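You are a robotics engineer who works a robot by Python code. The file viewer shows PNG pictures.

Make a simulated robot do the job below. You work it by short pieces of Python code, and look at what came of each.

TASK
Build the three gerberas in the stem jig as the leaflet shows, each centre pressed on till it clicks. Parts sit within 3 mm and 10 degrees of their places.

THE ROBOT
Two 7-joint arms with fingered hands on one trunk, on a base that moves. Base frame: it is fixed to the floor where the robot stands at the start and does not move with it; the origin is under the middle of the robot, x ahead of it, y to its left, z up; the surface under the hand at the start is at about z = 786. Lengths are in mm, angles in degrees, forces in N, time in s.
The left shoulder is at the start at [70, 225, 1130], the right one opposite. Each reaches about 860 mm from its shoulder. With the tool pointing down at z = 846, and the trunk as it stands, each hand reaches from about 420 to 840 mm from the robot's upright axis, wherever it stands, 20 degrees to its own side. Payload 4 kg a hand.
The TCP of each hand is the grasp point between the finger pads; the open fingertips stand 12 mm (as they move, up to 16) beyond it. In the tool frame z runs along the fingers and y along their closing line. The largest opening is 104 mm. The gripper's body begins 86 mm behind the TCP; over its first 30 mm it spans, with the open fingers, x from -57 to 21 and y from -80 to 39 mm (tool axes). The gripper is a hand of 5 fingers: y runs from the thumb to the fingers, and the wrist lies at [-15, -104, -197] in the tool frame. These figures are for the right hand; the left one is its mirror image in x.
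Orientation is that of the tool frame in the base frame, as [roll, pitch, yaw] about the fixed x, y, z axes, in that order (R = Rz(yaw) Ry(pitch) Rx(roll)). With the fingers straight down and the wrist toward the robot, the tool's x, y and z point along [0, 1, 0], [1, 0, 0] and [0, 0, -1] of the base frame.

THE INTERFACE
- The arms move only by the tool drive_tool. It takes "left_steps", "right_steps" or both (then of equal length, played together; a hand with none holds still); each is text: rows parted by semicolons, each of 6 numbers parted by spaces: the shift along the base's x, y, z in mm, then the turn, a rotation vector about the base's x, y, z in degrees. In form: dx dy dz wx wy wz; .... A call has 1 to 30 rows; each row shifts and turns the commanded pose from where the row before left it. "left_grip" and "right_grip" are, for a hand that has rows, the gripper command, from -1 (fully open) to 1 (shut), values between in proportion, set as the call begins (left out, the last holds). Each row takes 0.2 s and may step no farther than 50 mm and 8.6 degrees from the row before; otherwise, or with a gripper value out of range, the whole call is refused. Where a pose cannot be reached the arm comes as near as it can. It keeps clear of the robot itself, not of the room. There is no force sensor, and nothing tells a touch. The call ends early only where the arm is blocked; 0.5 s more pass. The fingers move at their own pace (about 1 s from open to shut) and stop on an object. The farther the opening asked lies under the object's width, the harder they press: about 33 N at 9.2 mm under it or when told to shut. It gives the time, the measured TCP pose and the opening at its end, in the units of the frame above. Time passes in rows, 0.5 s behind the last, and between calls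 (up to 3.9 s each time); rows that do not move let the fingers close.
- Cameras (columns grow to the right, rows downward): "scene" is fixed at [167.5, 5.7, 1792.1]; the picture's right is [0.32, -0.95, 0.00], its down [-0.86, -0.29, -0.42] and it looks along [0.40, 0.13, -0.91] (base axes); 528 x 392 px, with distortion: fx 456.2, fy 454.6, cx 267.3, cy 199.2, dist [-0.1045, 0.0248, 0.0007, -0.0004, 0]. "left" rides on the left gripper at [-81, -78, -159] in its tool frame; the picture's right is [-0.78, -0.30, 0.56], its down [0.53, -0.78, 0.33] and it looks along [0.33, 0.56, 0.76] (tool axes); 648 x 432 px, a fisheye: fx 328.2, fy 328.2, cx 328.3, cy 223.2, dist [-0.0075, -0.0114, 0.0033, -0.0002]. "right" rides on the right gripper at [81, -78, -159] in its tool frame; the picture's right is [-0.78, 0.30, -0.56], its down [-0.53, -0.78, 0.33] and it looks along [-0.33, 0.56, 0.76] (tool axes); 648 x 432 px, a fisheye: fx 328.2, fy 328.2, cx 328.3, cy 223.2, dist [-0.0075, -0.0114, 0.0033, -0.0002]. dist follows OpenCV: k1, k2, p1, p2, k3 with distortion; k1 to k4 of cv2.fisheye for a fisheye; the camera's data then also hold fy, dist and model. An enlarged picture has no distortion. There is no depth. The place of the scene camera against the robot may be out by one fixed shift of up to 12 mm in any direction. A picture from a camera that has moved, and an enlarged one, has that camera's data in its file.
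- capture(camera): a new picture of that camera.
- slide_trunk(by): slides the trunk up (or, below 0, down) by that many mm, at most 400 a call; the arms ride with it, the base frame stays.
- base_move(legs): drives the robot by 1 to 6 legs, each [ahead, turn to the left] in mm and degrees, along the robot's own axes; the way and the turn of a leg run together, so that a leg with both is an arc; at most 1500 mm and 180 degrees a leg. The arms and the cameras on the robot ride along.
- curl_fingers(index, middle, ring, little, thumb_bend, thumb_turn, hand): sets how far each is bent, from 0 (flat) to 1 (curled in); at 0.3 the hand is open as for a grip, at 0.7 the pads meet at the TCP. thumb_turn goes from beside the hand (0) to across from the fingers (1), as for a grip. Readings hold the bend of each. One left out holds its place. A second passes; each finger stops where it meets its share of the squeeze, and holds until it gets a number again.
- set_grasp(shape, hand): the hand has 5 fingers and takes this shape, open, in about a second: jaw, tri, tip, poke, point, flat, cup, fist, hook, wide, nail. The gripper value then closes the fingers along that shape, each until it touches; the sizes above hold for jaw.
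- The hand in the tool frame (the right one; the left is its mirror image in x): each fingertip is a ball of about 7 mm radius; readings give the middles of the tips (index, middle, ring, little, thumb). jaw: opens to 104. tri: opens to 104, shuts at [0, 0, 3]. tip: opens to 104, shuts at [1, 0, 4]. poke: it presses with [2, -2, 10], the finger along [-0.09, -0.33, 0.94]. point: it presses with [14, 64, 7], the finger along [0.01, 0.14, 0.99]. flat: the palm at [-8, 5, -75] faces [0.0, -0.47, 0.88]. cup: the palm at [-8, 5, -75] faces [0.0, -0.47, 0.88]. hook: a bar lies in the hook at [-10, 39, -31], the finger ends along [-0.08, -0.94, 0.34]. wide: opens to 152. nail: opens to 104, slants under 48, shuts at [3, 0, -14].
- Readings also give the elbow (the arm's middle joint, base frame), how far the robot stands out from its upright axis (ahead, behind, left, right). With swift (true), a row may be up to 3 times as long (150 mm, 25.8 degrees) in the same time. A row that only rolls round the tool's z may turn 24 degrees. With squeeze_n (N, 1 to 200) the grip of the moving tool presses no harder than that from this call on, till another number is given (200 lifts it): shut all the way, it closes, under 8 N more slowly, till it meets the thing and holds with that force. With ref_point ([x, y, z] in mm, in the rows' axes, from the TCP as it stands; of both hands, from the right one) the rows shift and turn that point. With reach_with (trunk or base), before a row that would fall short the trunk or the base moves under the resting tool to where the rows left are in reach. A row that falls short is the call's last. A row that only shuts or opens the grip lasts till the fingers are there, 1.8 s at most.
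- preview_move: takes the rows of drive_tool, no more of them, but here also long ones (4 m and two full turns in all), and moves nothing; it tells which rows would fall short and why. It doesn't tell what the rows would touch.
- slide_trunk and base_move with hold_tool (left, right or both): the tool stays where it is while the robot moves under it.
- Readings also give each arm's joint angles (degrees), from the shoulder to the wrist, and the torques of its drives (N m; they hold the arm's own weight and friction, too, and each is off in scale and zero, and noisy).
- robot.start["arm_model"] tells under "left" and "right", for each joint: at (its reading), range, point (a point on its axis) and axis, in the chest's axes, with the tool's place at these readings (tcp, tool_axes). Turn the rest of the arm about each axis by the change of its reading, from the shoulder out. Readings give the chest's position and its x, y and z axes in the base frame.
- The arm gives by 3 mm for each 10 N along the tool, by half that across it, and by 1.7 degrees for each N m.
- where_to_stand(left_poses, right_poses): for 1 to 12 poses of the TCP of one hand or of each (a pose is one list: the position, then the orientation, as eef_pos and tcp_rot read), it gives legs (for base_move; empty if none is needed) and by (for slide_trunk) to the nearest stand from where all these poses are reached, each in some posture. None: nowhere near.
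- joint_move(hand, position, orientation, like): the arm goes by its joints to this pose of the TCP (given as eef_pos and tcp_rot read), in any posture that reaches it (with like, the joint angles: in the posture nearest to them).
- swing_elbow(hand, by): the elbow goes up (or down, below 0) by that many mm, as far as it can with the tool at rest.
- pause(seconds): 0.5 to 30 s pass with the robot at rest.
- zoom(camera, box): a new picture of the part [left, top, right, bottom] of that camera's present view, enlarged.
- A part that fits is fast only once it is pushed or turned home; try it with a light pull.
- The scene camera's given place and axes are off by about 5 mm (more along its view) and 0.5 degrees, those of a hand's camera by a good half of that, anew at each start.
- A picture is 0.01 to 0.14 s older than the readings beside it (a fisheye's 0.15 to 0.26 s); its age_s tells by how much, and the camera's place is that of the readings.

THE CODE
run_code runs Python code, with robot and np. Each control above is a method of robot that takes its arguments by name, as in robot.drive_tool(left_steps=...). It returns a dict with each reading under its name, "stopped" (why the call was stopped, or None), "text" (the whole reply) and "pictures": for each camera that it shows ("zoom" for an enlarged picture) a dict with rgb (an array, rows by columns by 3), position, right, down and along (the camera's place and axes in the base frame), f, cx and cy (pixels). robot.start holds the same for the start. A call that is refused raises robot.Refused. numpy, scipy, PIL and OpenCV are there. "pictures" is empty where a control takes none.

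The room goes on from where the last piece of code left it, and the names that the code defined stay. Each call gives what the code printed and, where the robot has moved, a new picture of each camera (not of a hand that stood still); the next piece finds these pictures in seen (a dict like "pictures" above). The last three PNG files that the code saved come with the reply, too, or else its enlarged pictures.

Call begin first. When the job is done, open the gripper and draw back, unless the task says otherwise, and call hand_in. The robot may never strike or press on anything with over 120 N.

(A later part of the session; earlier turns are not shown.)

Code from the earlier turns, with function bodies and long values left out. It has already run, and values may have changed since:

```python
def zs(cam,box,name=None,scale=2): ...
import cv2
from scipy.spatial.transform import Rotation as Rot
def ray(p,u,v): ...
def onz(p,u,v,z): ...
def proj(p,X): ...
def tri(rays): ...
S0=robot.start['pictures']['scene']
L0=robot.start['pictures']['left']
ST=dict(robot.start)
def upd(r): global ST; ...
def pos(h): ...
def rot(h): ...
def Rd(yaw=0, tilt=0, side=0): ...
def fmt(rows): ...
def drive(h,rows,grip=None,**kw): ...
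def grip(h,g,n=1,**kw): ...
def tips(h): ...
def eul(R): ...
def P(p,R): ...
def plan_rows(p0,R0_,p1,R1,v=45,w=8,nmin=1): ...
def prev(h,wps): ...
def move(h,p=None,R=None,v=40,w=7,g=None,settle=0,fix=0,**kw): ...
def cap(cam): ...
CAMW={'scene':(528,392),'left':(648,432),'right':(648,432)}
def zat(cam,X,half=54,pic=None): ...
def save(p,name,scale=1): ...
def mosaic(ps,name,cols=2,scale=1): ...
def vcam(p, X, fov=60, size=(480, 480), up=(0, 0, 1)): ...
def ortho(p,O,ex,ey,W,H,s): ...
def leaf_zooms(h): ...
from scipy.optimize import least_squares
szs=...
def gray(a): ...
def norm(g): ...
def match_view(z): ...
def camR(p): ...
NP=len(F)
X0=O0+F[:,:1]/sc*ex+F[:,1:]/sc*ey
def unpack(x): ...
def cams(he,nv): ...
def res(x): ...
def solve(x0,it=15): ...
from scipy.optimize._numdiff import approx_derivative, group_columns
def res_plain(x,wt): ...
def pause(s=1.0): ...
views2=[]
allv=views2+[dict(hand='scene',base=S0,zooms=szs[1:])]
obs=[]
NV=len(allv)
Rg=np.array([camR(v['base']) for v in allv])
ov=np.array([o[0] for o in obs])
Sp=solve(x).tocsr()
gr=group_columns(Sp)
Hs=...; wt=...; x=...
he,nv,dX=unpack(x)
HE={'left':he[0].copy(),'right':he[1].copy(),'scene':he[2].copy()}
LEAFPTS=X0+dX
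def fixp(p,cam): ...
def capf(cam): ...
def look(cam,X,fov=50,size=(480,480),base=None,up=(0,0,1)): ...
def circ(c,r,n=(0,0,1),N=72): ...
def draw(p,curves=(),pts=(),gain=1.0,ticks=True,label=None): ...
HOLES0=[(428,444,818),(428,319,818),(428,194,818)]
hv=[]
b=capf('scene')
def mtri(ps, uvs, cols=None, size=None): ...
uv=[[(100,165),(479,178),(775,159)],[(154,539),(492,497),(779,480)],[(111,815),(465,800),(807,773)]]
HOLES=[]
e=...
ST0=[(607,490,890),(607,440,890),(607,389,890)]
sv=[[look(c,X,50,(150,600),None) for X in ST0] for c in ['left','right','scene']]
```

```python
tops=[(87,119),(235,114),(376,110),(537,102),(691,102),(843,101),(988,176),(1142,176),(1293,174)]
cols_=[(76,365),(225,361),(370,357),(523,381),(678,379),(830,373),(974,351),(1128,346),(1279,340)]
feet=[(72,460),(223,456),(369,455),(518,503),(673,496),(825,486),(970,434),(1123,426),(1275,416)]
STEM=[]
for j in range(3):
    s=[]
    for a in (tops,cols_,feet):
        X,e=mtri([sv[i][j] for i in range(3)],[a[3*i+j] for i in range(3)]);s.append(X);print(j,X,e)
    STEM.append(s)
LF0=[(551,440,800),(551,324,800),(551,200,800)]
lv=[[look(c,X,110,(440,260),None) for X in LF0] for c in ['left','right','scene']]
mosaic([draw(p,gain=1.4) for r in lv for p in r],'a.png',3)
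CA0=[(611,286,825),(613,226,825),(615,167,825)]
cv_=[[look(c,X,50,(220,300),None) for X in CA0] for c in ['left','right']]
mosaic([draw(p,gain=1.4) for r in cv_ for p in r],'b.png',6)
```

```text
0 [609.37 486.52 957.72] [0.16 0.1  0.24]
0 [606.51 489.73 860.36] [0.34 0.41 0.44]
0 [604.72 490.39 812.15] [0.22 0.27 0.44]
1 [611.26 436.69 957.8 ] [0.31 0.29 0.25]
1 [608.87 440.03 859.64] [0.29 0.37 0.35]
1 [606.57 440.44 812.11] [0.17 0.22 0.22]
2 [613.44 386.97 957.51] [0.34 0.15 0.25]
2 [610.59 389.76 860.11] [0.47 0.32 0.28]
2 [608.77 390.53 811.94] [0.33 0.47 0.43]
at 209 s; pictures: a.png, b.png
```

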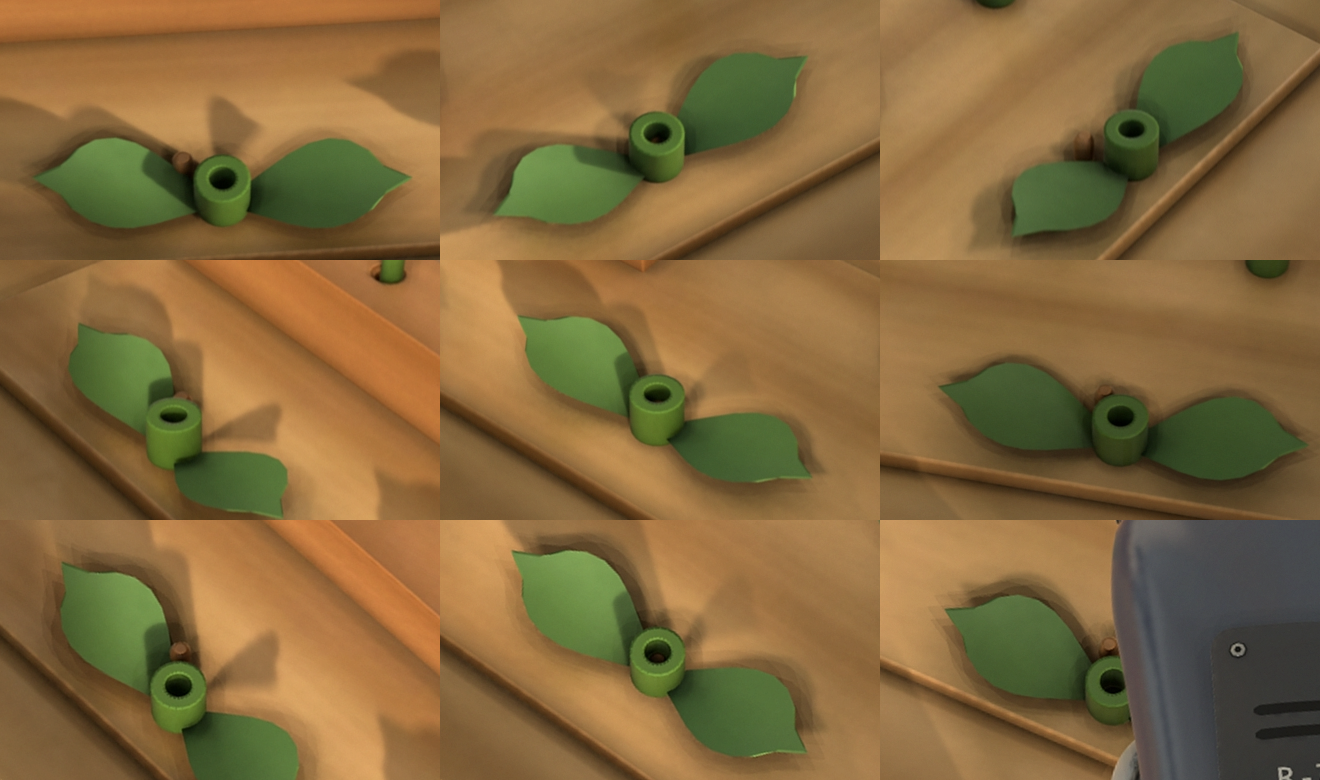

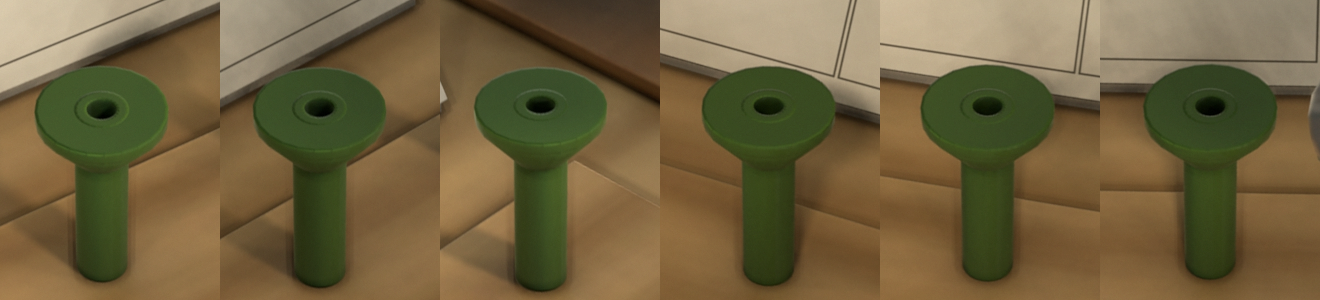

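```python
hub=[[(223,177),(658,132),(1132,128)],[(174,415),(658,394),(1121,415)],[(178,685),(658,650),(1113,681)]]
tipL=[[(34,179),(494,215),(1014,237)],[(79,323),(518,316),(939,386)],[(62,562),(512,550),(946,609)]]
tipR=[[(412,177),(807,56),(1238,32)],[(283,518),(811,478),(1306,444)],[None,(805,752),None]]
peg=[[(182,158),None,(1085,137)],[(181,396),None,(1105,391)],[(180,649),None,(1108,645)]]
LEAF=[]
for j in range(3):
    o=[]
    for nm,a in (('hub',hub),('L',tipL),('R',tipR),('peg',peg)):
        u=[a[i][j] for i in range(3)]
        if u[0] is None: continue
        X,e=mtri([lv[i][j] for i in range(3)],u);print(j,nm,X,e);o.append(X)
    d=o[1]-o[2];print('yaw',np.degrees(np.arctan2(-d[0],d[1])));LEAF.append(o)
d=HOLES[0]-HOLES[2];JYAW=np.degrees(np.arctan2(-d[0],d[1]));print('jig yaw',JYAW)
ct=[[(101,108),(319,107),(541,104)],[(768,105),(987,106),(1210,106)]]
cb=[[(101,266),(319,273),(540,277)],[(768,270),(987,264),(1210,262)]]
CAL=[]
for j in range(3):
    o=[]
    for a in (ct,cb):
        X,e=mtri([cv_[i][j] for i in range(2)],[a[i][j] for i in range(2)]);print(j,X,e);o.append(X)
    CAL.append(o)
import pickle
def dump(): pickle.dump(dict(HE=HE,HOLES=HOLES,STEM=STEM,LEAF=LEAF,CAL=CAL),open('state.pk','wb'))
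dump()
move('right',(560,-120,930),Rd(0,0));pause()
b=capf('right')
ps=[look('right',X,110,(440,400),b) for X in [(693,37,805),(583,34,805),(495,31,805),(425,45,800)]]
mosaic([draw(p,gain=1.3) for p in ps],'a.png',2)
```

```text
0 hub [537.11 439.6  798.86] [0.52 0.33 0.23]
0 L [538.43 486.   799.18] [0.05 0.13 0.12]
0 R [535.8  393.2  798.93] [0.31 0.31]
0 peg [546.   449.45 794.39] [0.39 0.24 0.26]
yaw -1.6258288429164547
1 hub [551.06 324.39 798.67] [0.3  0.42 0.24]
1 L [549.28 371.16 798.68] [0.16 0.27 0.14]
1 R [552.77 278.4  798.79] [0.5  0.36 0.23]
yaw 2.158599666711779
2 hub [545.64 193.31 798.65] [0.34 0.17 0.22]
2 L [543.73 239.73 798.62] [0.09 0.08 0.13]
2 R [547.53 147.35 798.92] [0.28 0.28]
2 peg [555.68 199.8  793.9 ] [0.33 0.2  0.22]
yaw 2.3555655708267684
jig yaw 2.291848505984978
0 [612.7  287.13 836.52] [0.24 0.24]
0 [612.81 287.26 785.48] [0.15 0.15]
1 [615.21 227.12 836.21] [0.29 0.29]
1 [615.39 227.29 785.42] [0.04 0.04]
2 [617.54 167.01 836.16] [0.24 0.24]
2 [618.05 167.04 785.2 ] [0.15 0.15]
at 211 s; pictures: scene, right, a.png
```

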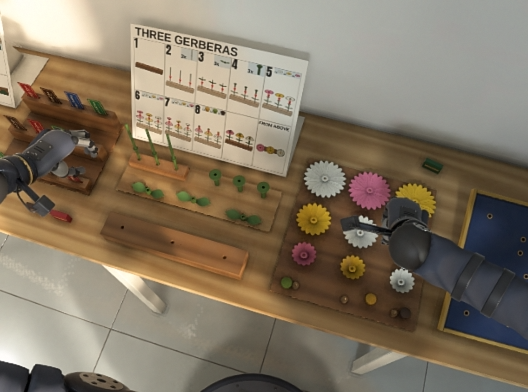

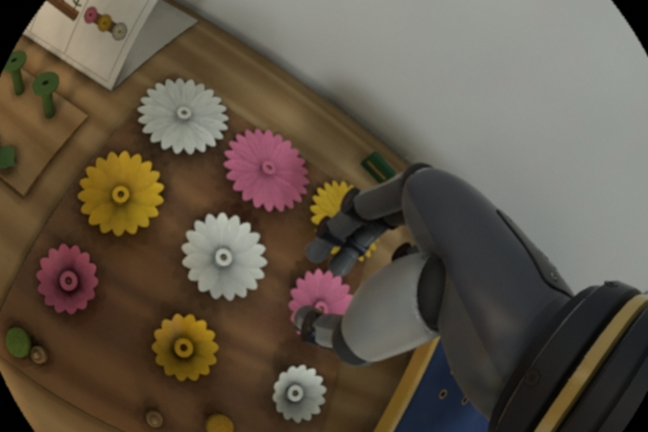

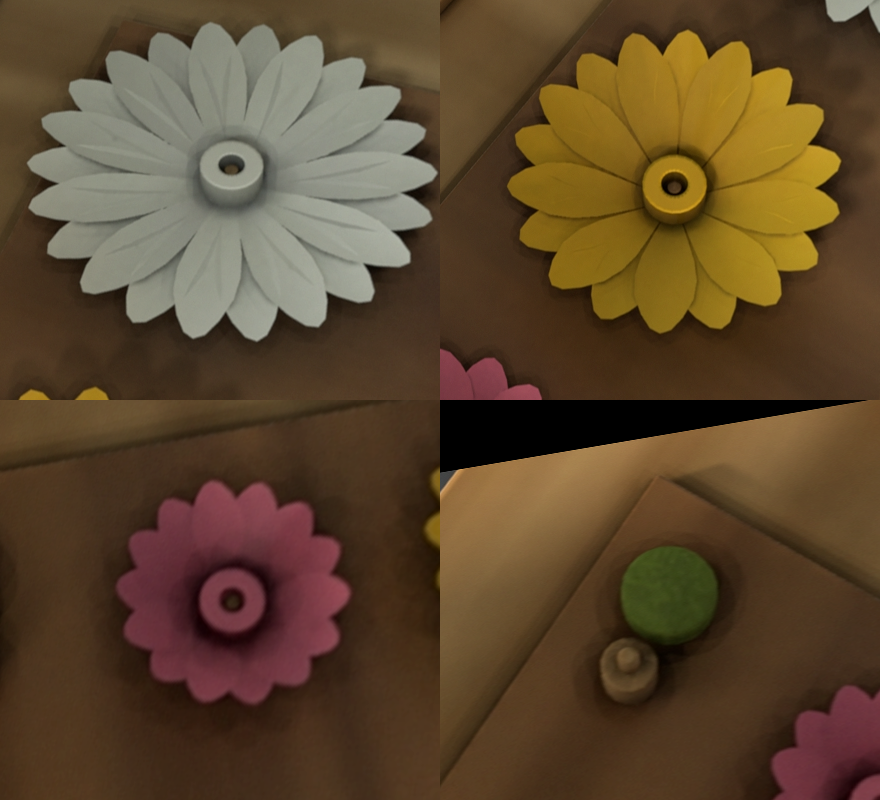

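```python
CMD={h:[pos(h),rot(h)] for h in('left','right')};LOG={'left':[],'right':[]}
def drive(h,rows,grip=None,**kw):
    rows=np.round(np.array(rows,float),3)
    a={h+'_steps':fmt(rows)}
    if grip is not None: a[h+'_grip']=float(grip)
    r=upd(robot.drive_tool(**a,**kw))
    p,R=CMD[h]
    for w in rows: p=p+w[:3];R=Rot.from_rotvec(w[3:],degrees=True)*R
    CMD[h]=[p,R]
    if r.get('stopped') or np.linalg.norm(p-pos(h))>8:
        print('resync',h,p,pos(h),r['text'][:200]);CMD[h]=[pos(h),rot(h)];LOG[h]=[]
    return r
def move(h,p=None,R=None,v=35,w=6,g=None,settle=0,**kw):
    p0,R0_=CMD[h]
    p=p0 if p is None else np.array(p,float); R=R0_ if R is None else R
    rows=plan_rows(p0,R0_,p,R,v,w)+[[0]*6]*settle
    for i in range(0,len(rows),30):
        r=drive(h,rows[i:i+30],g if i==0 else None,**kw)
        if r.get('stopped'): return r
    return r
def rel(h,d,v=35,**kw): return move(h,CMD[h][0]+np.array(d,float),None,v=v,**kw)
def err(h): return np.concatenate([pos(h)-CMD[h][0],(rot(h)*CMD[h][1].inv()).as_rotvec(degrees=True)])
def locate(h):
    # camera shift against its reading, from the leaflet print
    v=leaf_zooms(h);rs=[]
    for z in v['zooms']:
        zf=fixp(z,h);Rz=camR(zf)@camR(z).T
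        for i,dd in match_view(z): rs.append((LEAFPTS[i],Rz@dd))
    o,e=tri(rs);return o-fixp(v['base'],h)['position'],np.median(e)
E=[]
for d in [(0,0,0),(1,0,0),(1,0,0),(0,1,0),(0,1,0),(0,0,-1),(-2,-2,1),(30,-40,20),(-0.5,0,0),(0,0.5,0),(-30,40,-20),(0,0,0)]:
    rel('left',d);pause(0.8);s,e=locate('left')
    print(d,'read-cmd',err('left'),' true-cmd',err('left')[:3]+s,round(e,2))
save(np.zeros((8,8,3),np.uint8),'a.png')
```

```text
(0, 0, 0) read-cmd [ 0.   0.  -0.1  0.   0.  -0. ]  true-cmd [0.13 0.15 0.05] 0.09
(1, 0, 0) read-cmd [-1.   0.  -0.1  0.   0.  -0. ]  true-cmd [-0.91  0.26  0.07] 0.1
(1, 0, 0) read-cmd [-0.7  0.6 -1.8  0.   0.  -0. ]  true-cmd [-0.64 -0.36 -1.56] 0.12
(0, 1, 0) read-cmd [-0.8 -1.  -0.6  0.   0.  -0. ]  true-cmd [ 0.13 -1.27  0.07] 0.11
(0, 1, 0) read-cmd [-1.8 -0.4 -1.5  0.   0.  -0. ]  true-cmd [-1.92 -1.56 -2.77] 0.04
(0, 0, -1) read-cmd [-1.8 -0.3 -0.5  0.   0.  -0. ]  true-cmd [-1.9  -1.46 -1.75] 0.04
(-2, -2, 1) read-cmd [ 0.  -0.1 -1.3  0.   0.  -0. ]  true-cmd [ 1.11 -0.52 -1.38] 0.16
(30, -40, 20) read-cmd [ 0.3 -1.1  0.3  0.   0.  -0. ]  true-cmd [-0.12 -0.01  0.62] 0.06
(-0.5, 0, 0) read-cmd [ 0.8 -0.9  0.   0.   0.  -0. ]  true-cmd [ 0.6  -0.28 -0.09] 0.21
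(0, 0.5, 0) read-cmd [ 0.8 -1.4  0.   0.   0.  -0. ]  true-cmd [ 0.58 -0.77 -0.15] 0.21
(-30, 40, -20) read-cmd [ 0.   -0.7  -1.4  -0.1   0.02 -0.1 ]  true-cmd [ 0.38 -0.44 -2.27] 0.05
(0, 0, 0) read-cmd [ 0.   -0.7  -1.5  -0.1   0.02 -0.1 ]  true-cmd [ 0.31 -0.28 -2.38] 0.05
at 227 s; pictures: scene, a.png
```

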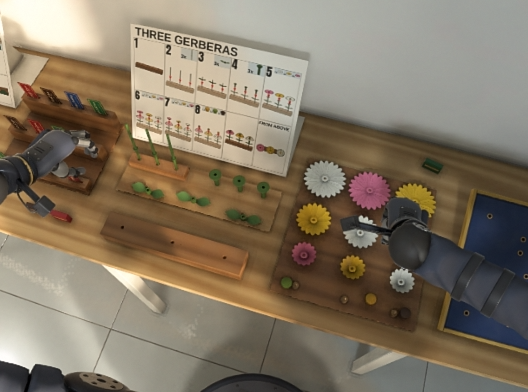

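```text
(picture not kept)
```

```python
def tool_cam(h,p,pp,RR):
    return RR.as_matrix().T@(p['position']-pp),RR.as_matrix().T@camR(p)
MOUNT={}
for h in('left','right'):
    a=[tool_cam(h,fixp(v['base'],h),v['p'],v['R']) for v in views2 if v['hand']==h]
    t=np.array([i[0] for i in a]);Rm=Rot.from_matrix([i[1] for i in a])
    MOUNT[h]=(t.mean(0),Rm.mean());print(h,t.mean(0),t.std(0),(Rm*Rm.mean().inv()).as_rotvec(degrees=True).std(0))
def resect(h):
    v=leaf_zooms(h);Xs=[];ds=[]
    for z in v['zooms']:
        for i,dd in match_view(z): Xs.append(LEAFPTS[i]);ds.append(camR(z).T@dd)
    Xs=np.array(Xs);ds=np.array(ds);b=fixp(v['base'],h);R=camR(b);o=b['position']
    def f(x):
        d=(Xs-o-x[:3])@(Rot.from_rotvec(x[3:],degrees=True).as_matrix()@R);d/=np.linalg.norm(d,axis=1)[:,None]
        return (d-ds).ravel()*1e4
    s=least_squares(f,np.zeros(6),loss='cauchy',f_scale=2).x
    Rc=Rot.from_rotvec(s[3:],degrees=True)*Rot.from_matrix(R);Rt=Rc*MOUNT[h][1].inv()
    return o+s[:3]-Rt.apply(MOUNT[h][0]),Rt,b
for d in [(0,0,0),(1,0,0),(1,0,0),(1,0,0),(0,1,0),(0,1,0),(0,0,-1),(-3,-2,1),(30,-40,20),(-0.5,0,0),(0,0.5,0),(-30,40,-20),(0,0,0)]:
    rel('left',d);pause(0.8);p,R,b=resect('left')
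    print(d,'read-cmd',err('left')[:3],' true-cmd',p-CMD['left'][0],(R*CMD['left'][1].inv()).as_rotvec(degrees=True),'camgiven',b['position']-CMD['left'][1].apply(MOUNT['left'][0])-CMD['left'][0])
save(np.zeros((8,8,3),np.uint8),'a.png')
```

```text
left [ -80.22  -80.91 -155.3 ] [0.91 0.97 0.77] [0.09 0.07 0.09]
right [  79.51  -74.29 -156.12] [0.92 0.81 0.83] [0.08 0.09 0.09]
(0, 0, 0) read-cmd [ 0.  -0.7 -1.5]  true-cmd [ 0.12 -0.62 -1.24] [-0.13 -0.11 -0.16] camgiven [-0.45 -0.04 -0.98]
(1, 0, 0) read-cmd [-0.3 -0.9 -0.2]  true-cmd [ 0.21 -0.14 -0.75] [-0.11 -0.11 -0.14] camgiven [-0.55 -0.54 -0.88]
(1, 0, 0) read-cmd [-1.3 -0.9 -0.2]  true-cmd [-0.73 -0.11 -0.79] [-0.11 -0.11 -0.14] camgiven [-1.55 -0.54 -0.88]
(1, 0, 0) read-cmd [-2.1 -0.6 -1.6]  true-cmd [-0.62  0.46 -1.13] [-0.14 -0.11 -0.15] camgiven [-1.06  1.36 -0.18]
(0, 1, 0) read-cmd [-2.1 -1.6 -1.6]  true-cmd [-0.65 -0.56 -1.11] [-0.13 -0.12 -0.15] camgiven [-1.06  0.36 -0.18]
(0, 1, 0) read-cmd [-1.2 -0.6 -0.1]  true-cmd [-0.57 -0.33 -0.81] [-0.13 -0.14 -0.15] camgiven [-1.16 -0.24 -1.58]
(0, 0, -1) read-cmd [-0.2  0.1 -0.2]  true-cmd [-0.42 -0.13 -1.12] [-0.15 -0.13 -0.16] camgiven [-1.56 -0.54 -1.48]
(-3, -2, 1) read-cmd [-0.5 -0.6 -0.5]  true-cmd [-0.58 -0.67 -0.71] [-0.12 -0.14 -0.15] camgiven [-1.45  0.05 -1.68]
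(30, -40, 20) read-cmd [ 0.  -0.4 -0.9]  true-cmd [ 0.24 -0.9  -1.26] [-0.15 -0.12 -0.16] camgiven [-0.96 -0.25 -2.58]
(-0.5, 0, 0) read-cmd [ 0.4 -0.3 -1.1]  true-cmd [ 0.75 -0.9  -1.33] [-0.13 -0.11 -0.15] camgiven [-0.46 -0.15 -2.68]
(0, 0.5, 0) read-cmd [-0.3 -0.9 -0.5]  true-cmd [-0.21 -0.5  -0.55] [-0.11 -0.11 -0.16] camgiven [-0.65 -1.05 -0.68]
(-30, 40, -20) read-cmd [ 0.6 -1.3  0.8]  true-cmd [-0.35 -1.32 -0.49] [-0.12 -0.14 -0.17] camgiven [-0.75 -1.24 -0.68]
(0, 0, 0) read-cmd [ 0.7 -1.1  0.6]  true-cmd [-0.44 -1.06 -0.69] [-0.13 -0.13 -0.15] camgiven [-0.66 -1.04 -0.88]
at 244 s; pictures: scene, a.png
```

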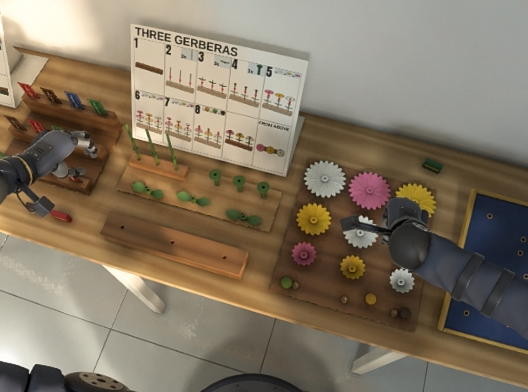

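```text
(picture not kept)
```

```python
CMD['left']=[CMD['left'][0]+np.array([-0.3,-0.55,-0.85]),Rot.from_rotvec([-0.13,-0.12,-0.15],degrees=True)*CMD['left'][1]]
def pause(s=0.8):
    r=upd(robot.pause(seconds=s))
    for h in LOG:
        e=err(h);key=tuple(np.round(CMD[h][0],0))
        if np.abs(e[:3]).max()<3 and not any(k==key for k,_ in LOG[h][-1:]): LOG[h].append((key,e))
    return r
def rezero(h):
    if len(LOG[h])<4: return
    m=np.mean([e for _,e in LOG[h]],0);print('rezero',h,len(LOG[h]),m,np.std([e for _,e in LOG[h]],0))
    CMD[h]=[CMD[h][0]+m[:3],Rot.from_rotvec(m[3:],degrees=True)*CMD[h][1]];LOG[h]=[(k,e-m) for k,e in LOG[h]][-20:]
def est(h):
    e=err(h);w=0.4 if (np.abs(e[:3]).max()<2 and np.abs(e[3:]).max()<0.3) else 1
    return CMD[h][0]+w*e[:3],Rot.from_rotvec(w*e[3:],degrees=True)*CMD[h][1]
def fixp(p,cam):
    if p.get('fixed'): return p
    q=dict(p);R=camR(p);h=HE[cam]
    o=np.array(p['position'],float)+R@h[:3];R=R@Rot.from_rotvec(h[3:],degrees=True).as_matrix()
    if cam!='scene':
        pe,Re=est(cam);o2=pe+Re.apply(MOUNT[cam][0]);R2=(Re*MOUNT[cam][1]).as_matrix()
        if np.linalg.norm(o2-o)<5:
            o=0.2*o+0.8*o2;R=Rot.from_matrix([R,R2]).mean(weights=[0.2,0.8]).as_matrix()
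    q['position']=o;q['right'],q['down'],q['along']=R.T;q['fixed']=True;q['cam']=cam
    return q
def campose(h,o,R): return np.array(o,float)-R.apply(MOUNT[h][0]),R
def camview(h,p,R,X):
    Rc=(R*MOUNT[h][1]).as_matrix();q=dict(L0);q.update(position=p+R.apply(MOUNT[h][0]),right=Rc[:,0],down=Rc[:,1],along=Rc[:,2]);return proj(q,X)
for o,R in [((420,150,960),Rd(60,50)),((400,150,960),Rd(50,50)),((400,150,960),Rd(50,60))]:
    p,_=campose('right',o,R);print(p,camview('right',p,R,[HOLES[0],HOLES[0]+[0,0,150],STEM[0][0],STEM[2][0]]).tolist(),prev('right',[((520,-50,1000),Rd(20,30)),(p,R)])['text'][:150])
```

```text
[572.53 255.17 916.56] [[34.20408678794331, 192.75783749690362], [115.79352197214916, 38.13580480598179], [244.7653458003711, 140.70681645952476], [290.4402208560487, 173.7543685313193]] every row is in reach
right fingertips at the last pose, as now bent (base frame): [[573.0, 275.0, 931.0], [589.0, 266.0, 931.0], [571.0, 203.0, 948.0
[568.48 227.09 916.56] [[6.58713093606093, 179.86167388146782], [87.90567906081793, 19.57129132527041], [209.7580155291025, 116.39079083318083], [256.7637201827181, 149.87408884032908]] every row is in reach
right fingertips at the last pose, as now bent (base frame): [[572.0, 246.0, 931.0], [586.0, 235.0, 931.0], [558.0, 176.0, 948.0
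[571.69 230.92 946.28] [[-22.262803994510307, 225.43109351145864], [57.418274826524225, 63.79408097952427], [176.63845127286, 165.0187352285298], [224.1449131502955, 197.95430251042478]] every row is in reach
right fingertips at the last pose, as now bent (base frame): [[574.0, 248.0, 963.0], [588.0, 236.0, 963.0], [558.0, 177.0, 969.0
at 244 s; pictures: scene
```

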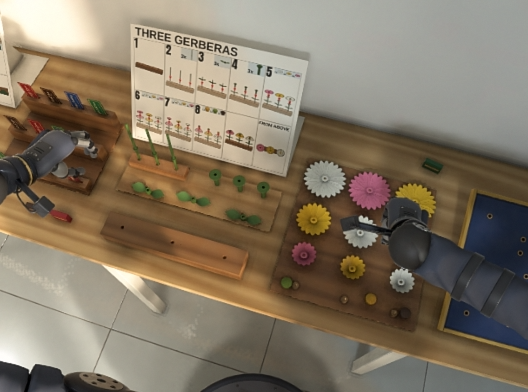

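```python
for o,R in [((420,100,960),Rd(80,50)),((420,100,960),Rd(75,40)),((380,100,960),Rd(70,45)),((380,100,960),Rd(70,45,20)),((380,100,960),Rd(70,45,-20))]:
    p,_=campose('right',o,R);print(p,camview('right',p,R,[HOLES[0],HOLES[0]+[0,0,150],STEM[0][0],STEM[2][0]]).round().tolist(),prev('right',[((520,-50,1000),Rd(20,30)),(p,R)])['text'][:100])
save(np.zeros((8,8,3),np.uint8),'a.png')
```

```text
[527.36 251.   916.56] [[134.0, 223.0], [207.0, 102.0], [323.0, 196.0], [359.0, 223.0]] every row is in reach
right fingertips at the last pose, as now bent (base frame): [[522.0, 269.0, 9
[537.5  231.33 888.16] [[142.0, 160.0], [219.0, 39.0], [334.0, 134.0], [369.0, 163.0]] every row is in reach
right fingertips at the last pose, as now bent (base frame): [[534.0, 252.0, 9
[510.44 225.91 902.14] [[134.0, 188.0], [209.0, 68.0], [315.0, 155.0], [353.0, 185.0]] every row is in reach
right fingertips at the last pose, as now bent (base frame): [[508.0, 246.0, 9
[487.34 234.31 878.44] [[165.0, 228.0], [194.0, 91.0], [325.0, 136.0], [371.0, 152.0]] every row is in reach
right fingertips at the last pose, as now bent (base frame): [[489.0, 253.0, 8
[524.53 220.78 932.83] [[119.0, 139.0], [231.0, 51.0], [299.0, 169.0], [325.0, 210.0]] every row is in reach
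right fingertips at the last pose, as now bent (base frame): [[519.0, 242.0, 9
at 244 s; pictures: scene, a.png
```

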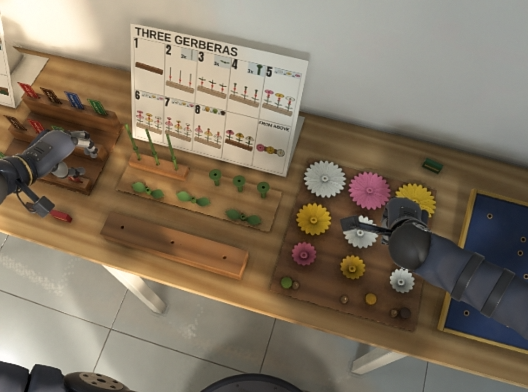

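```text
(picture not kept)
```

```python
def align(a,b=(0,0,1)):
    # rotation that takes b to a
    a=np.array(a,float)/np.linalg.norm(a);b=np.array(b,float)/np.linalg.norm(b);c=np.cross(b,a);s=np.linalg.norm(c)
    return Rot.from_rotvec(c/max(s,1e-12)*np.arctan2(s,a@b))
def wtips(h):
    p,R=est(h);return p+R.apply(tips(h))
def ball(p,c,r=7): return circ(c,r,np.array(c)-p['position'],40)
def noimg(): save(np.zeros((8,8,3),np.uint8),'a.png')
grip('right',0.8)
move('right',(520,-50,1000),Rd(20,30));pause()
move('right',*campose('right',(400,100,980),Rd(68,50)));pause()
j=0;top,col,ft=STEM[j];ax=(top-ft)/np.linalg.norm(top-ft)
Rg_=align(ax)*Rd(0);G=top-ax*16
move('left',(560,490,1020),Rg_,g=0.45);pause()
move('left',G+ax*45,Rg_);pause()
def both(X,fov=70,size=(440,440),cams=('left','right'),curves=(),pts=(),hand=None,name='a.png',gain=1.4):
    ps=[look(c,X,fov,size) for c in cams];ims=[]
    for p in ps:
        cs=list(curves)
        if hand: cs+=[ball(p,c) for c in wtips(hand)[[0,1,4] if ST[hand+'_shape']=='tri' else [0,4]]]
        ims.append(draw(p,cs,pts,gain))
    if name: mosaic(ims,name,len(ims))
    return ps
ps=both(top+ax*15,90,hand='left',pts=[top]);print(ST['left_opening'],tips('left'),err('left'))
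```

```text
29.4 [[ -8.   21.8   4.7]
 [  9.   22.5   3.2]
 [ 24.3  -6.5 -54.8]
 [ 36.6  -8.  -61.8]
 [  0.3 -22.1   2.5]] [-0.5   1.05 -0.1   0.28 -0.13  0.02]
at 256 s; pictures: scene, right, left, a.png
```

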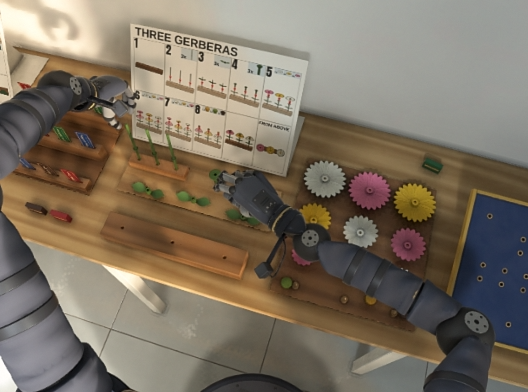

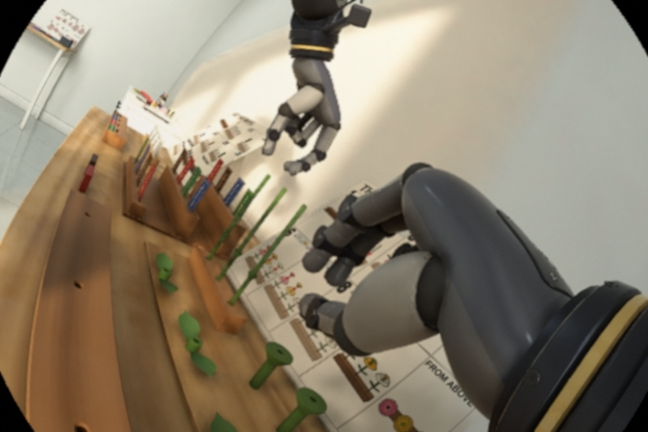

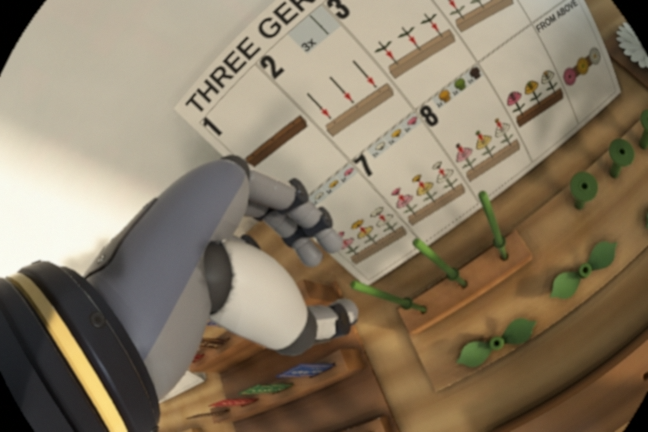

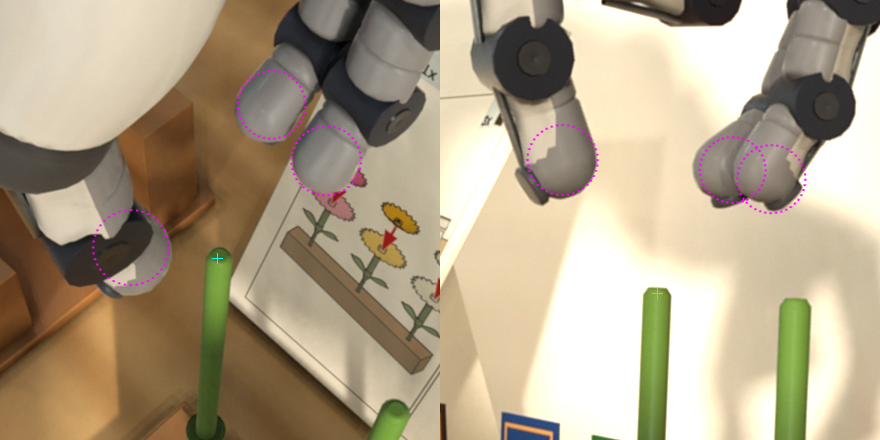

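```python
move('left',G-Rg_.apply([0,1.5,0]),Rg_,v=10);pause()
grip('left',0.72);
grip('left',1,squeeze_n=6);pause(1.5)
ps=both(G,70,hand='left',pts=[top]);print(ST['left_opening'],tips('left'),err('left'))
```

```text
0.2 [[ -6.2  -1.6   2.8]
 [  9.3   5.1   2.9]
 [ 24.7  -6.1 -62.9]
 [ 35.8  -6.6 -67.6]
 [  1.6  -7.1   2.6]] [-1.07  0.86 -0.98  0.28 -0.13  0.02]
at 262 s; pictures: scene, left, a.png
```

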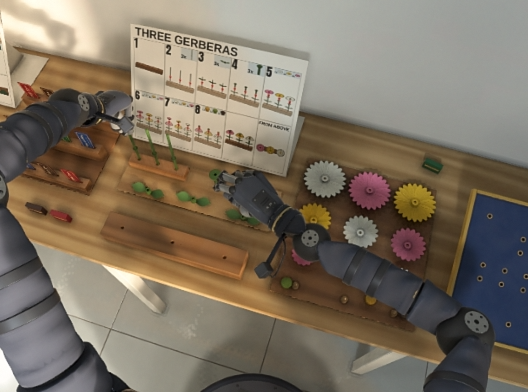

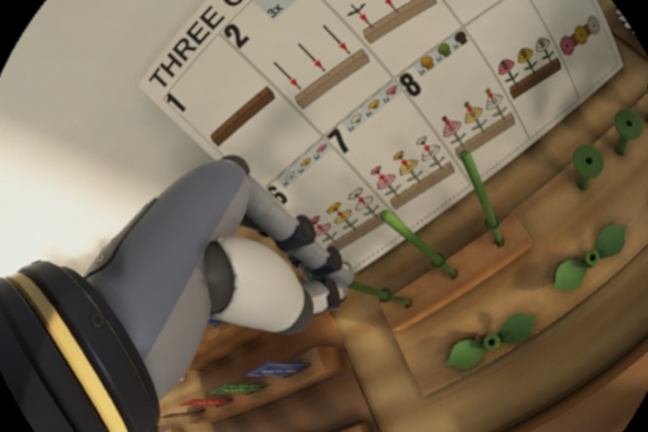

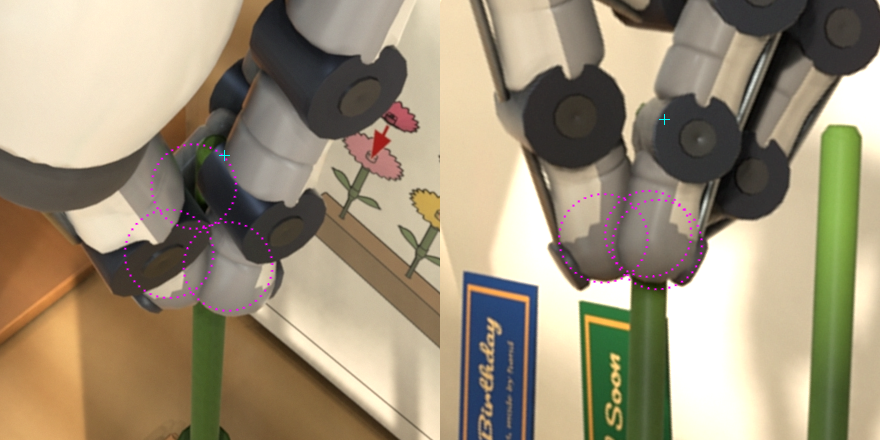

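```python
rel('left',ax*45,v=5);pause()
ps=both(G+[0,0,-20],70,(260,700),hand='left');print(ST['left_opening'],tips('left'),err('left'))
```

```text
0.2 [[ -7.5  -0.7   3.6]
 [  8.4   4.    3.4]
 [ 24.3  -6.3 -58.8]
 [ 37.   -7.5 -64.9]
 [  1.8  -3.1   2.8]] [-0.8   0.65 -0.35  0.18 -0.13 -0.08]
at 265 s; pictures: scene, left, a.png
```

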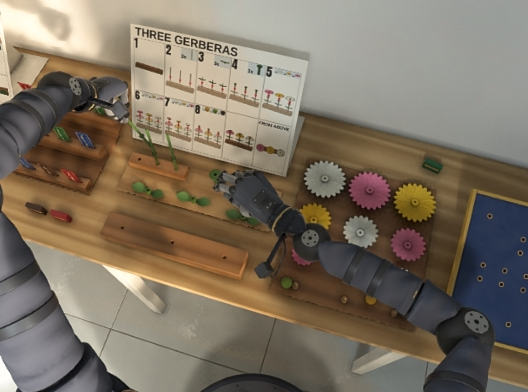

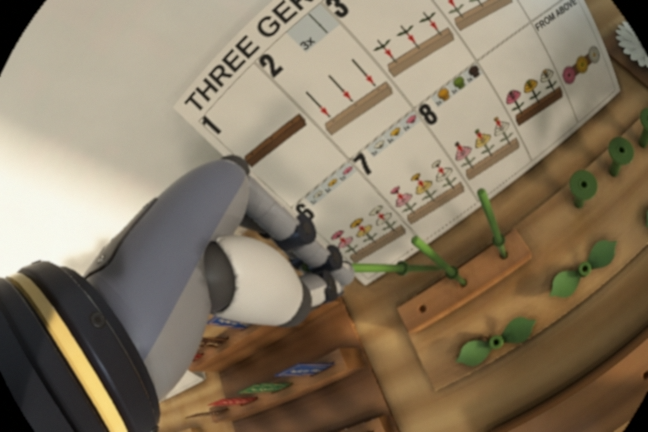

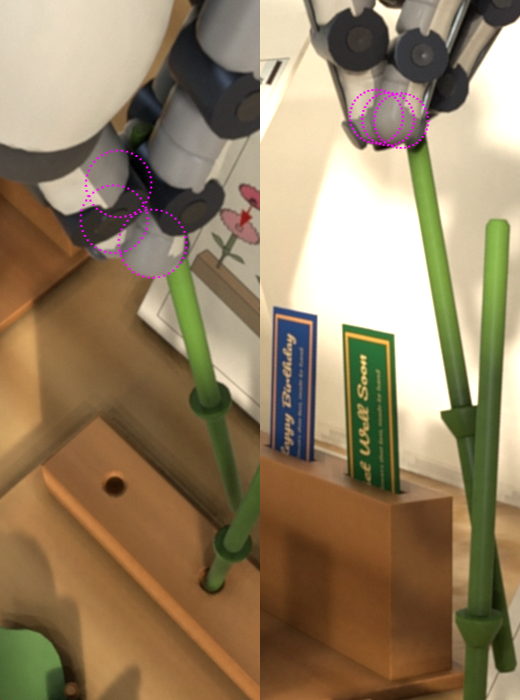

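```python
ps=both((615,470,905),130,(420,640),cams=('left','right','scene'))
```

```text
at 265 s; pictures: a.png
```

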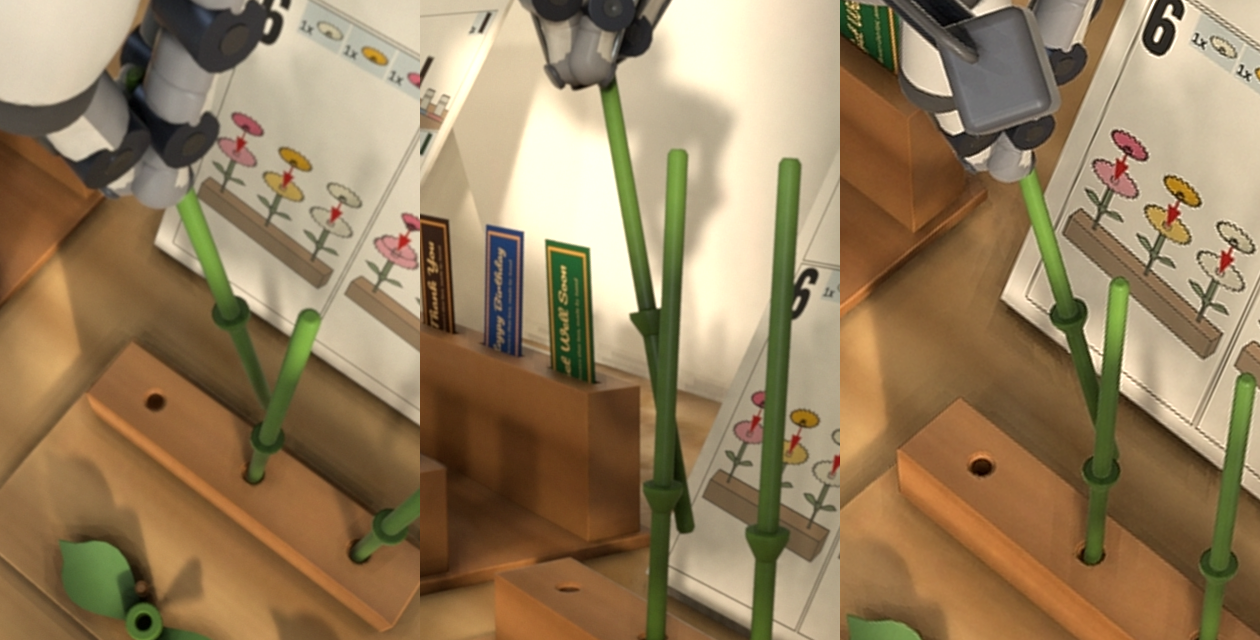

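```python
def mray(p,uv):
    H,W=p['rgb'].shape[:2];return ray(p,uv[0]%W,uv[1]%H)
def line_from(ps,pairs):
    N=[];b=[]
    for p,(a,c) in zip(ps,pairs):
        o,d1=mray(p,a);_,d2=mray(p,c);n=np.cross(d1,d2);n/=np.linalg.norm(n);N.append(n);b.append(n@o)
    N=np.array(N);d=np.linalg.svd(N)[2][-1];d*=np.sign(d[2])
    X=np.linalg.lstsq(np.vstack([N,[0,0,1]]),b+[900],rcond=None)[0]
    return X,d
def on_line(X,d,r):
    o,e=r;A=np.stack([d,-e],1);t=np.linalg.lstsq(A,o-X,rcond=None)[0];return X+t[0]*d
X,d=line_from(ps,[((188,205),(262,400)),((611,95),(686,528)),((1030,185),(1092,410))])
bot=on_line(X,d,mray(ps[1],(686,531)));col=on_line(X,d,mray(ps[1],(647,314)))
p,R=est('left');print(bot,col,d,np.degrees(np.arccos(d[2])),R.inv().apply(d),R.inv().apply(bot-p),np.linalg.norm(bot-col))
print(R.inv().apply(col+d*98.7-p))
```

```text
[640.31 476.06 830.7 ] [624.45 474.19 905.38] [-0.21 -0.02  0.98] 12.065948630118113 [ 0.   -0.24 -0.97] [-14.25  36.65 154.51] 76.36975807019508
[-13.81  -4.99 -15.54]
at 265 s; pictures: none, as the robot has not moved
```

```python
col,e=mtri(ps,[(230,311),(647,314),(1068,313)]);print(col,e)
# bottom: on the right camera's ray, 76 mm from the collar, in the left camera's plane
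o,d1=mray(ps[0],(188,205));_,d2=mray(ps[0],(262,400));n=np.cross(d1,d2);n/=np.linalg.norm(n)
o2,e2=mray(ps[1],(686,531))
for t in np.arange(420,500,8):
    B=o2+t*e2;dd=(col-B)/np.linalg.norm(col-B);T=col+dd*98.7
    print(t,B,round(n@(B-o),2),round(np.linalg.norm(B-col),1),R.inv().apply(T-p),proj(ps[0],T),R.inv().apply(col+dd*82-p))
```

```text
[619.98 466.73 906.9 ] [0.67 0.55 0.13]
420 [614.2  435.45 846.87] -1.16 67.9 [26.39 19.64 -7.38] [105.84  13.95] [18.29 18.68  7.19]
428 [618.29 441.84 844.33] -0.83 67.4 [ 17.54  13.59 -11.91] [115.39  34.3 ] [10.94 13.65  3.43]
436 [622.38 448.23 841.79] -0.5 67.7 [  8.12   7.52 -15.19] [128.08  62.12] [3.11 8.61 0.7 ]
444 [626.47 454.62 839.24] -0.17 69.0 [ -1.48   1.69 -17.12] [143.45  96.42] [-4.86  3.77 -0.9 ]
452 [630.55 461.01 836.7 ] 0.16 71.2 [-10.85  -3.7  -17.78] [160.61 135.23] [-12.65  -0.71  -1.44]
460 [634.64 467.39 834.15] 0.49 74.2 [-19.68  -8.53 -17.34] [178.5  176.12] [-19.99  -4.72  -1.08]
468 [638.73 473.78 831.61] 0.82 77.9 [-27.77 -12.74 -16.06] [196.14 216.75] [-26.71  -8.22  -0.02]
476 [642.82 480.17 829.06] 1.15 82.2 [-35.03 -16.34 -14.2 ] [212.79 255.37] [-32.74 -11.21   1.52]
484 [646.9  486.56 826.52] 1.47 87.1 [-41.44 -19.37 -11.98] [228.01 290.88] [-38.06 -13.73   3.37]
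492 [650.99 492.95 823.97] 1.8 92.3 [-47.06 -21.92  -9.57] [241.61 322.77] [-42.73 -15.85   5.37]
at 265 s; pictures: none, as the robot has not moved
```

```python
B=o2+439.5*e2;dd=(col-B)/np.linalg.norm(col-B)
p,R=est('left');Bt=R.inv().apply(B-p);Dt=R.inv().apply(dd);print(Bt,Dt)
Rn=align((0,0,1),dd)*R
move('left',p+[0,0,4],Rn,v=10,w=2)
tgt=HOLES[0]+[0,0,16]
move('left',np.array([tgt[0],486,tgt[2]+6])-Rn.apply(Bt),Rn,v=14)
move('left',tgt-Rn.apply(Bt),Rn,v=10);pause()
ps=both(HOLES[0]+[0,0,45],50,(300,700),cams=('left','right','scene'),pts=[tgt,tgt+[0,0,68.2],HOLES[0]]);print(tips('left'))
```

```text
[-39.02  20.21 144.35] [ 0.26 -0.09 -0.96]
resync left [414.37 486.31 991.07] [462.6 490.9 989.5] t: 269.7
left_eef_pos: [462.6, 490.9, 989.5]
left_tcp_rot: [-175.5, -10.5, 88.6]
left_opening: 0.2
left_shape: tri
left_bend: [0.71, 0.71, 0.98, 0.98, 0.7, 1.0]
left_fingertips: [[-8.4, -0.9, 3.1], [8
resync left [414.38 445.59 985.07] [460.  490.7 989.5] t: 270.3
left_eef_pos: [460.0, 490.7, 989.5]
left_tcp_rot: [-175.5, -10.5, 88.7]
left_opening: 0.2
left_shape: tri
left_bend: [0.71, 0.71, 0.98, 0.98, 0.7, 1.0]
left_fingertips: [[-8.4, -0.9, 3.1], [8
[[ -8.4  -0.9   3.1]
 [  8.4   4.    3.4]
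 [ 24.3  -6.3 -58.8]
 [ 37.   -7.5 -64.9]
 [  1.8  -3.1   2.8]]
at 271 s; pictures: scene, left, a.png
```

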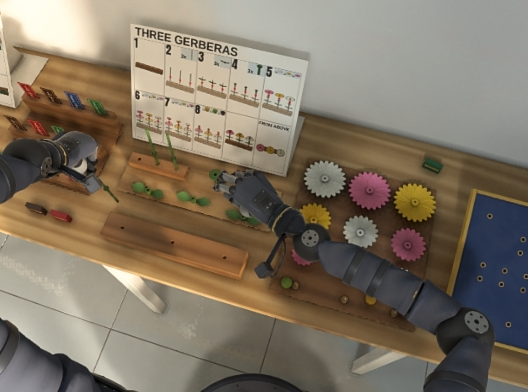

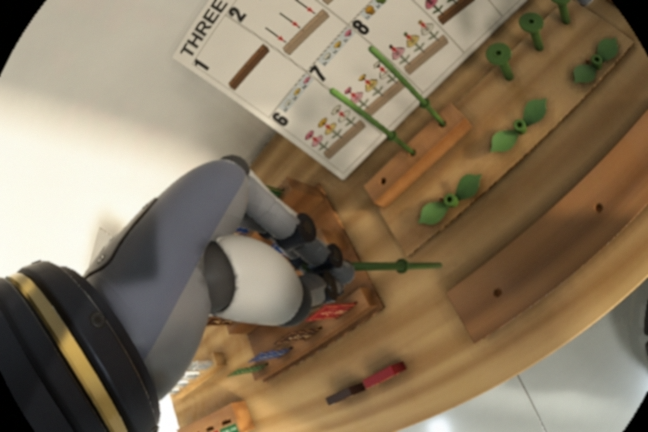

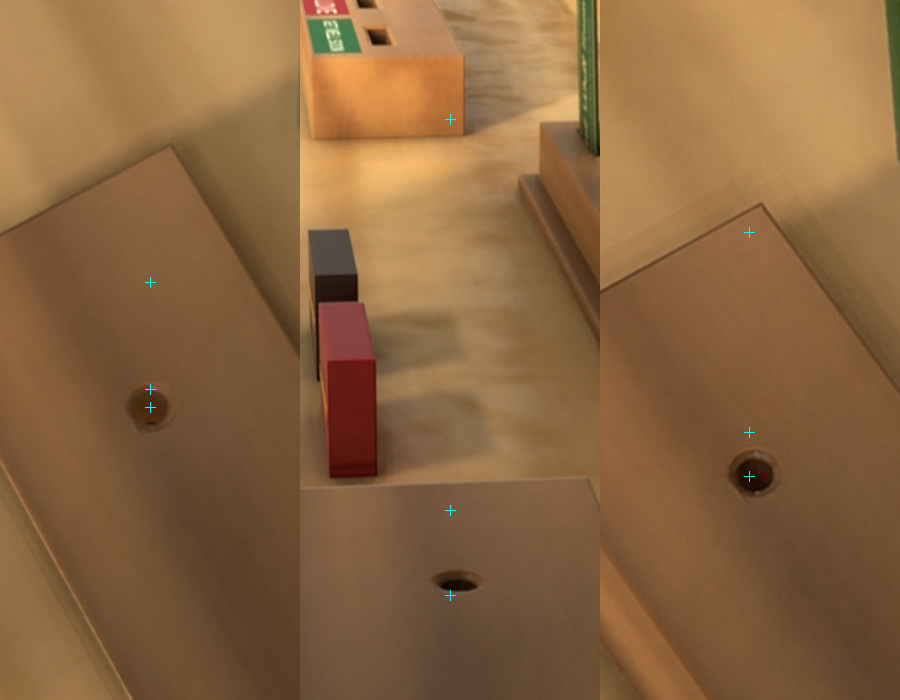

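```python
print(ST['left_joint angles'],ST['left_elbow'],ST['chest position'])
for yw in (0,-20,20,40,-40):
    Ry=Rot.from_euler('z',yw,degrees=True)*Rn
    print(yw,prev('left',[(pos('left'),Ry),(tgt-Ry.apply(Bt),Ry),(tgt-Ry.apply(Bt)-[0,0,45],Ry)])['text'].split('\n')[0][:400])
noimg()
```

```text
[-11.1, 146.9, -26.0, 111.5, -41.6, 13.3, 172.2] [139.6, 412.3, 1392.8] [0.7, 0.3, 1129.9]
0 left hand would fall short: row 1, 2, 3 (row 1: joint 2, 7 at its end (1 is at the shoulder); short by 1.0 mm and 4.0 degrees; another posture of the arm reaches the last pose; with reach_with the robot looks for a place from which the rows are in reach)
-20 every row is in reach
20 left hand would fall short: row 1, 2, 3 (row 1: joint 2, 7 at its end (1 is at the shoulder); short by 1.0 mm and 21.0 degrees; another posture of the arm reaches the last pose; with reach_with the robot looks for a place from which the rows are in reach)
40 left hand would fall short: row 1, 2, 3 (row 1: joint 2, 7 at its end (1 is at the shoulder); short by 1.0 mm and 41.0 degrees; another posture of the arm reaches the last pose; with reach_with the robot looks for a place from which the rows are in reach)
-40 every row is in reach
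at 271 s; pictures: scene, a.png
```

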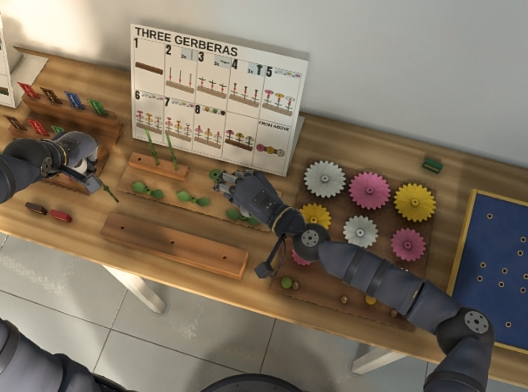

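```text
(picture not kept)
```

```python
def move(h,p=None,R=None,v=35,w=6,g=None,settle=0,**kw):
    p0,R0_=CMD[h]
    p=p0 if p is None else np.array(p,float); R=R0_ if R is None else R
    rows=plan_rows(p0,R0_,p,R,v,w)+[[0]*6]*settle
    t=robot.preview_move(**{h+'_steps':fmt(plan_rows(p0,R0_,p,R,max(v,40),max(w,7))[:30])})['text']
    if not t.startswith('every row'): raise RuntimeError(t.split('\n')[0])
    for i in range(0,len(rows),30):
        r=drive(h,rows[i:i+30],g if i==0 else None,**kw)
        if r.get('stopped'): raise RuntimeError(r['stopped'])
    return r
Ry=Rot.from_euler('z',-25,degrees=True)*Rn
move('left',None,Ry,w=3)
move('left',tgt-Ry.apply(Bt),Ry,v=10);pause()
ps=both(HOLES[0]+[0,0,45],50,(300,700),cams=('left','right','scene'),pts=[tgt,tgt+[0,0,68.2],HOLES[0]]);print(tips('left'),ST['left_joint angles'])
```

```text
[[ -8.4  -0.9   3.1]
 [  8.4   4.    3.4]
 [ 24.3  -6.3 -58.8]
 [ 37.   -7.5 -64.9]
 [  1.8  -3.1   2.8]] [3.9, 139.0, -29.3, 122.8, -51.1, 16.3, 153.6]
at 276 s; pictures: scene, left, a.png
```

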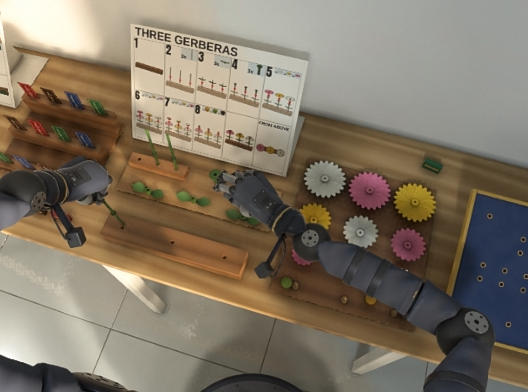

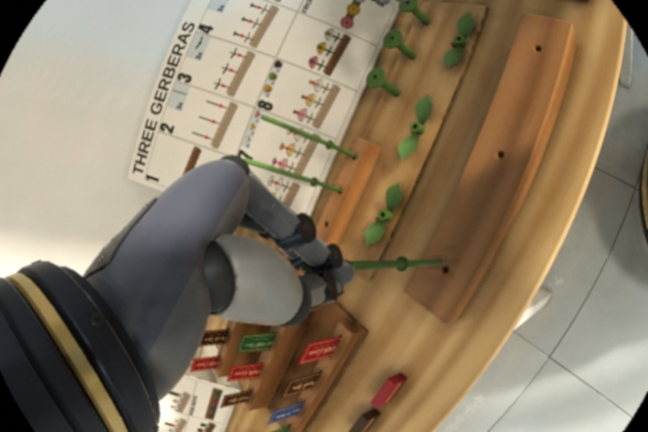

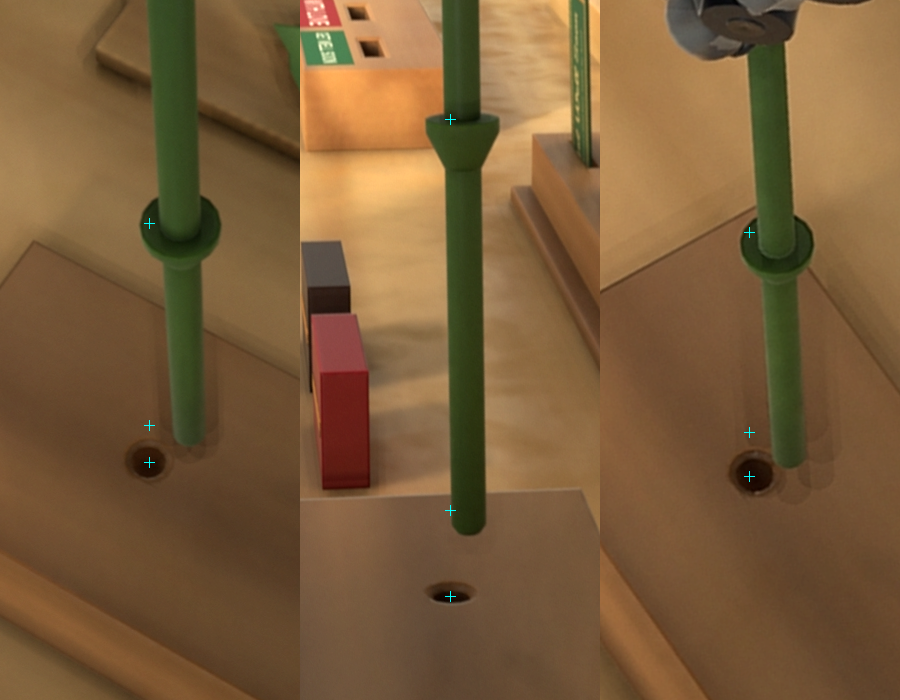

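```python
B,e=mtri(ps,[(189,434),(469,529),(790,455)]);print(B,e)
C,e=mtri(ps,[(180,227),(463,124),(777,243)]);print(C,e)
dd=(C-B)/np.linalg.norm(C-B);print(dd,np.linalg.norm(C-B))
p,R=est('left');Bt=R.inv().apply(B-p);Dt=R.inv().apply(dd);print(Bt,Dt)
Ry=align((0,0,1),dd)*R
tgt=HOLES[0]+[0,0,7]
move('left',tgt-Ry.apply(Bt),Ry,v=6,w=1);pause()
ps=both(HOLES[0]+[0,0,38],40,(260,600),cams=('left','right','scene'),pts=[tgt,tgt+[0,0,68.2],HOLES[0]])
```

```text
[423.96 438.38 833.73] [0.43 0.32 0.73]
[422.99 441.17 902.53] [0.28 0.29 0.56]
[-0.01  0.04  1.  ] 68.86661952869568
[-43.62  25.64 143.95] [ 0.29 -0.12 -0.95]
at 278 s; pictures: scene, left, a.png
```

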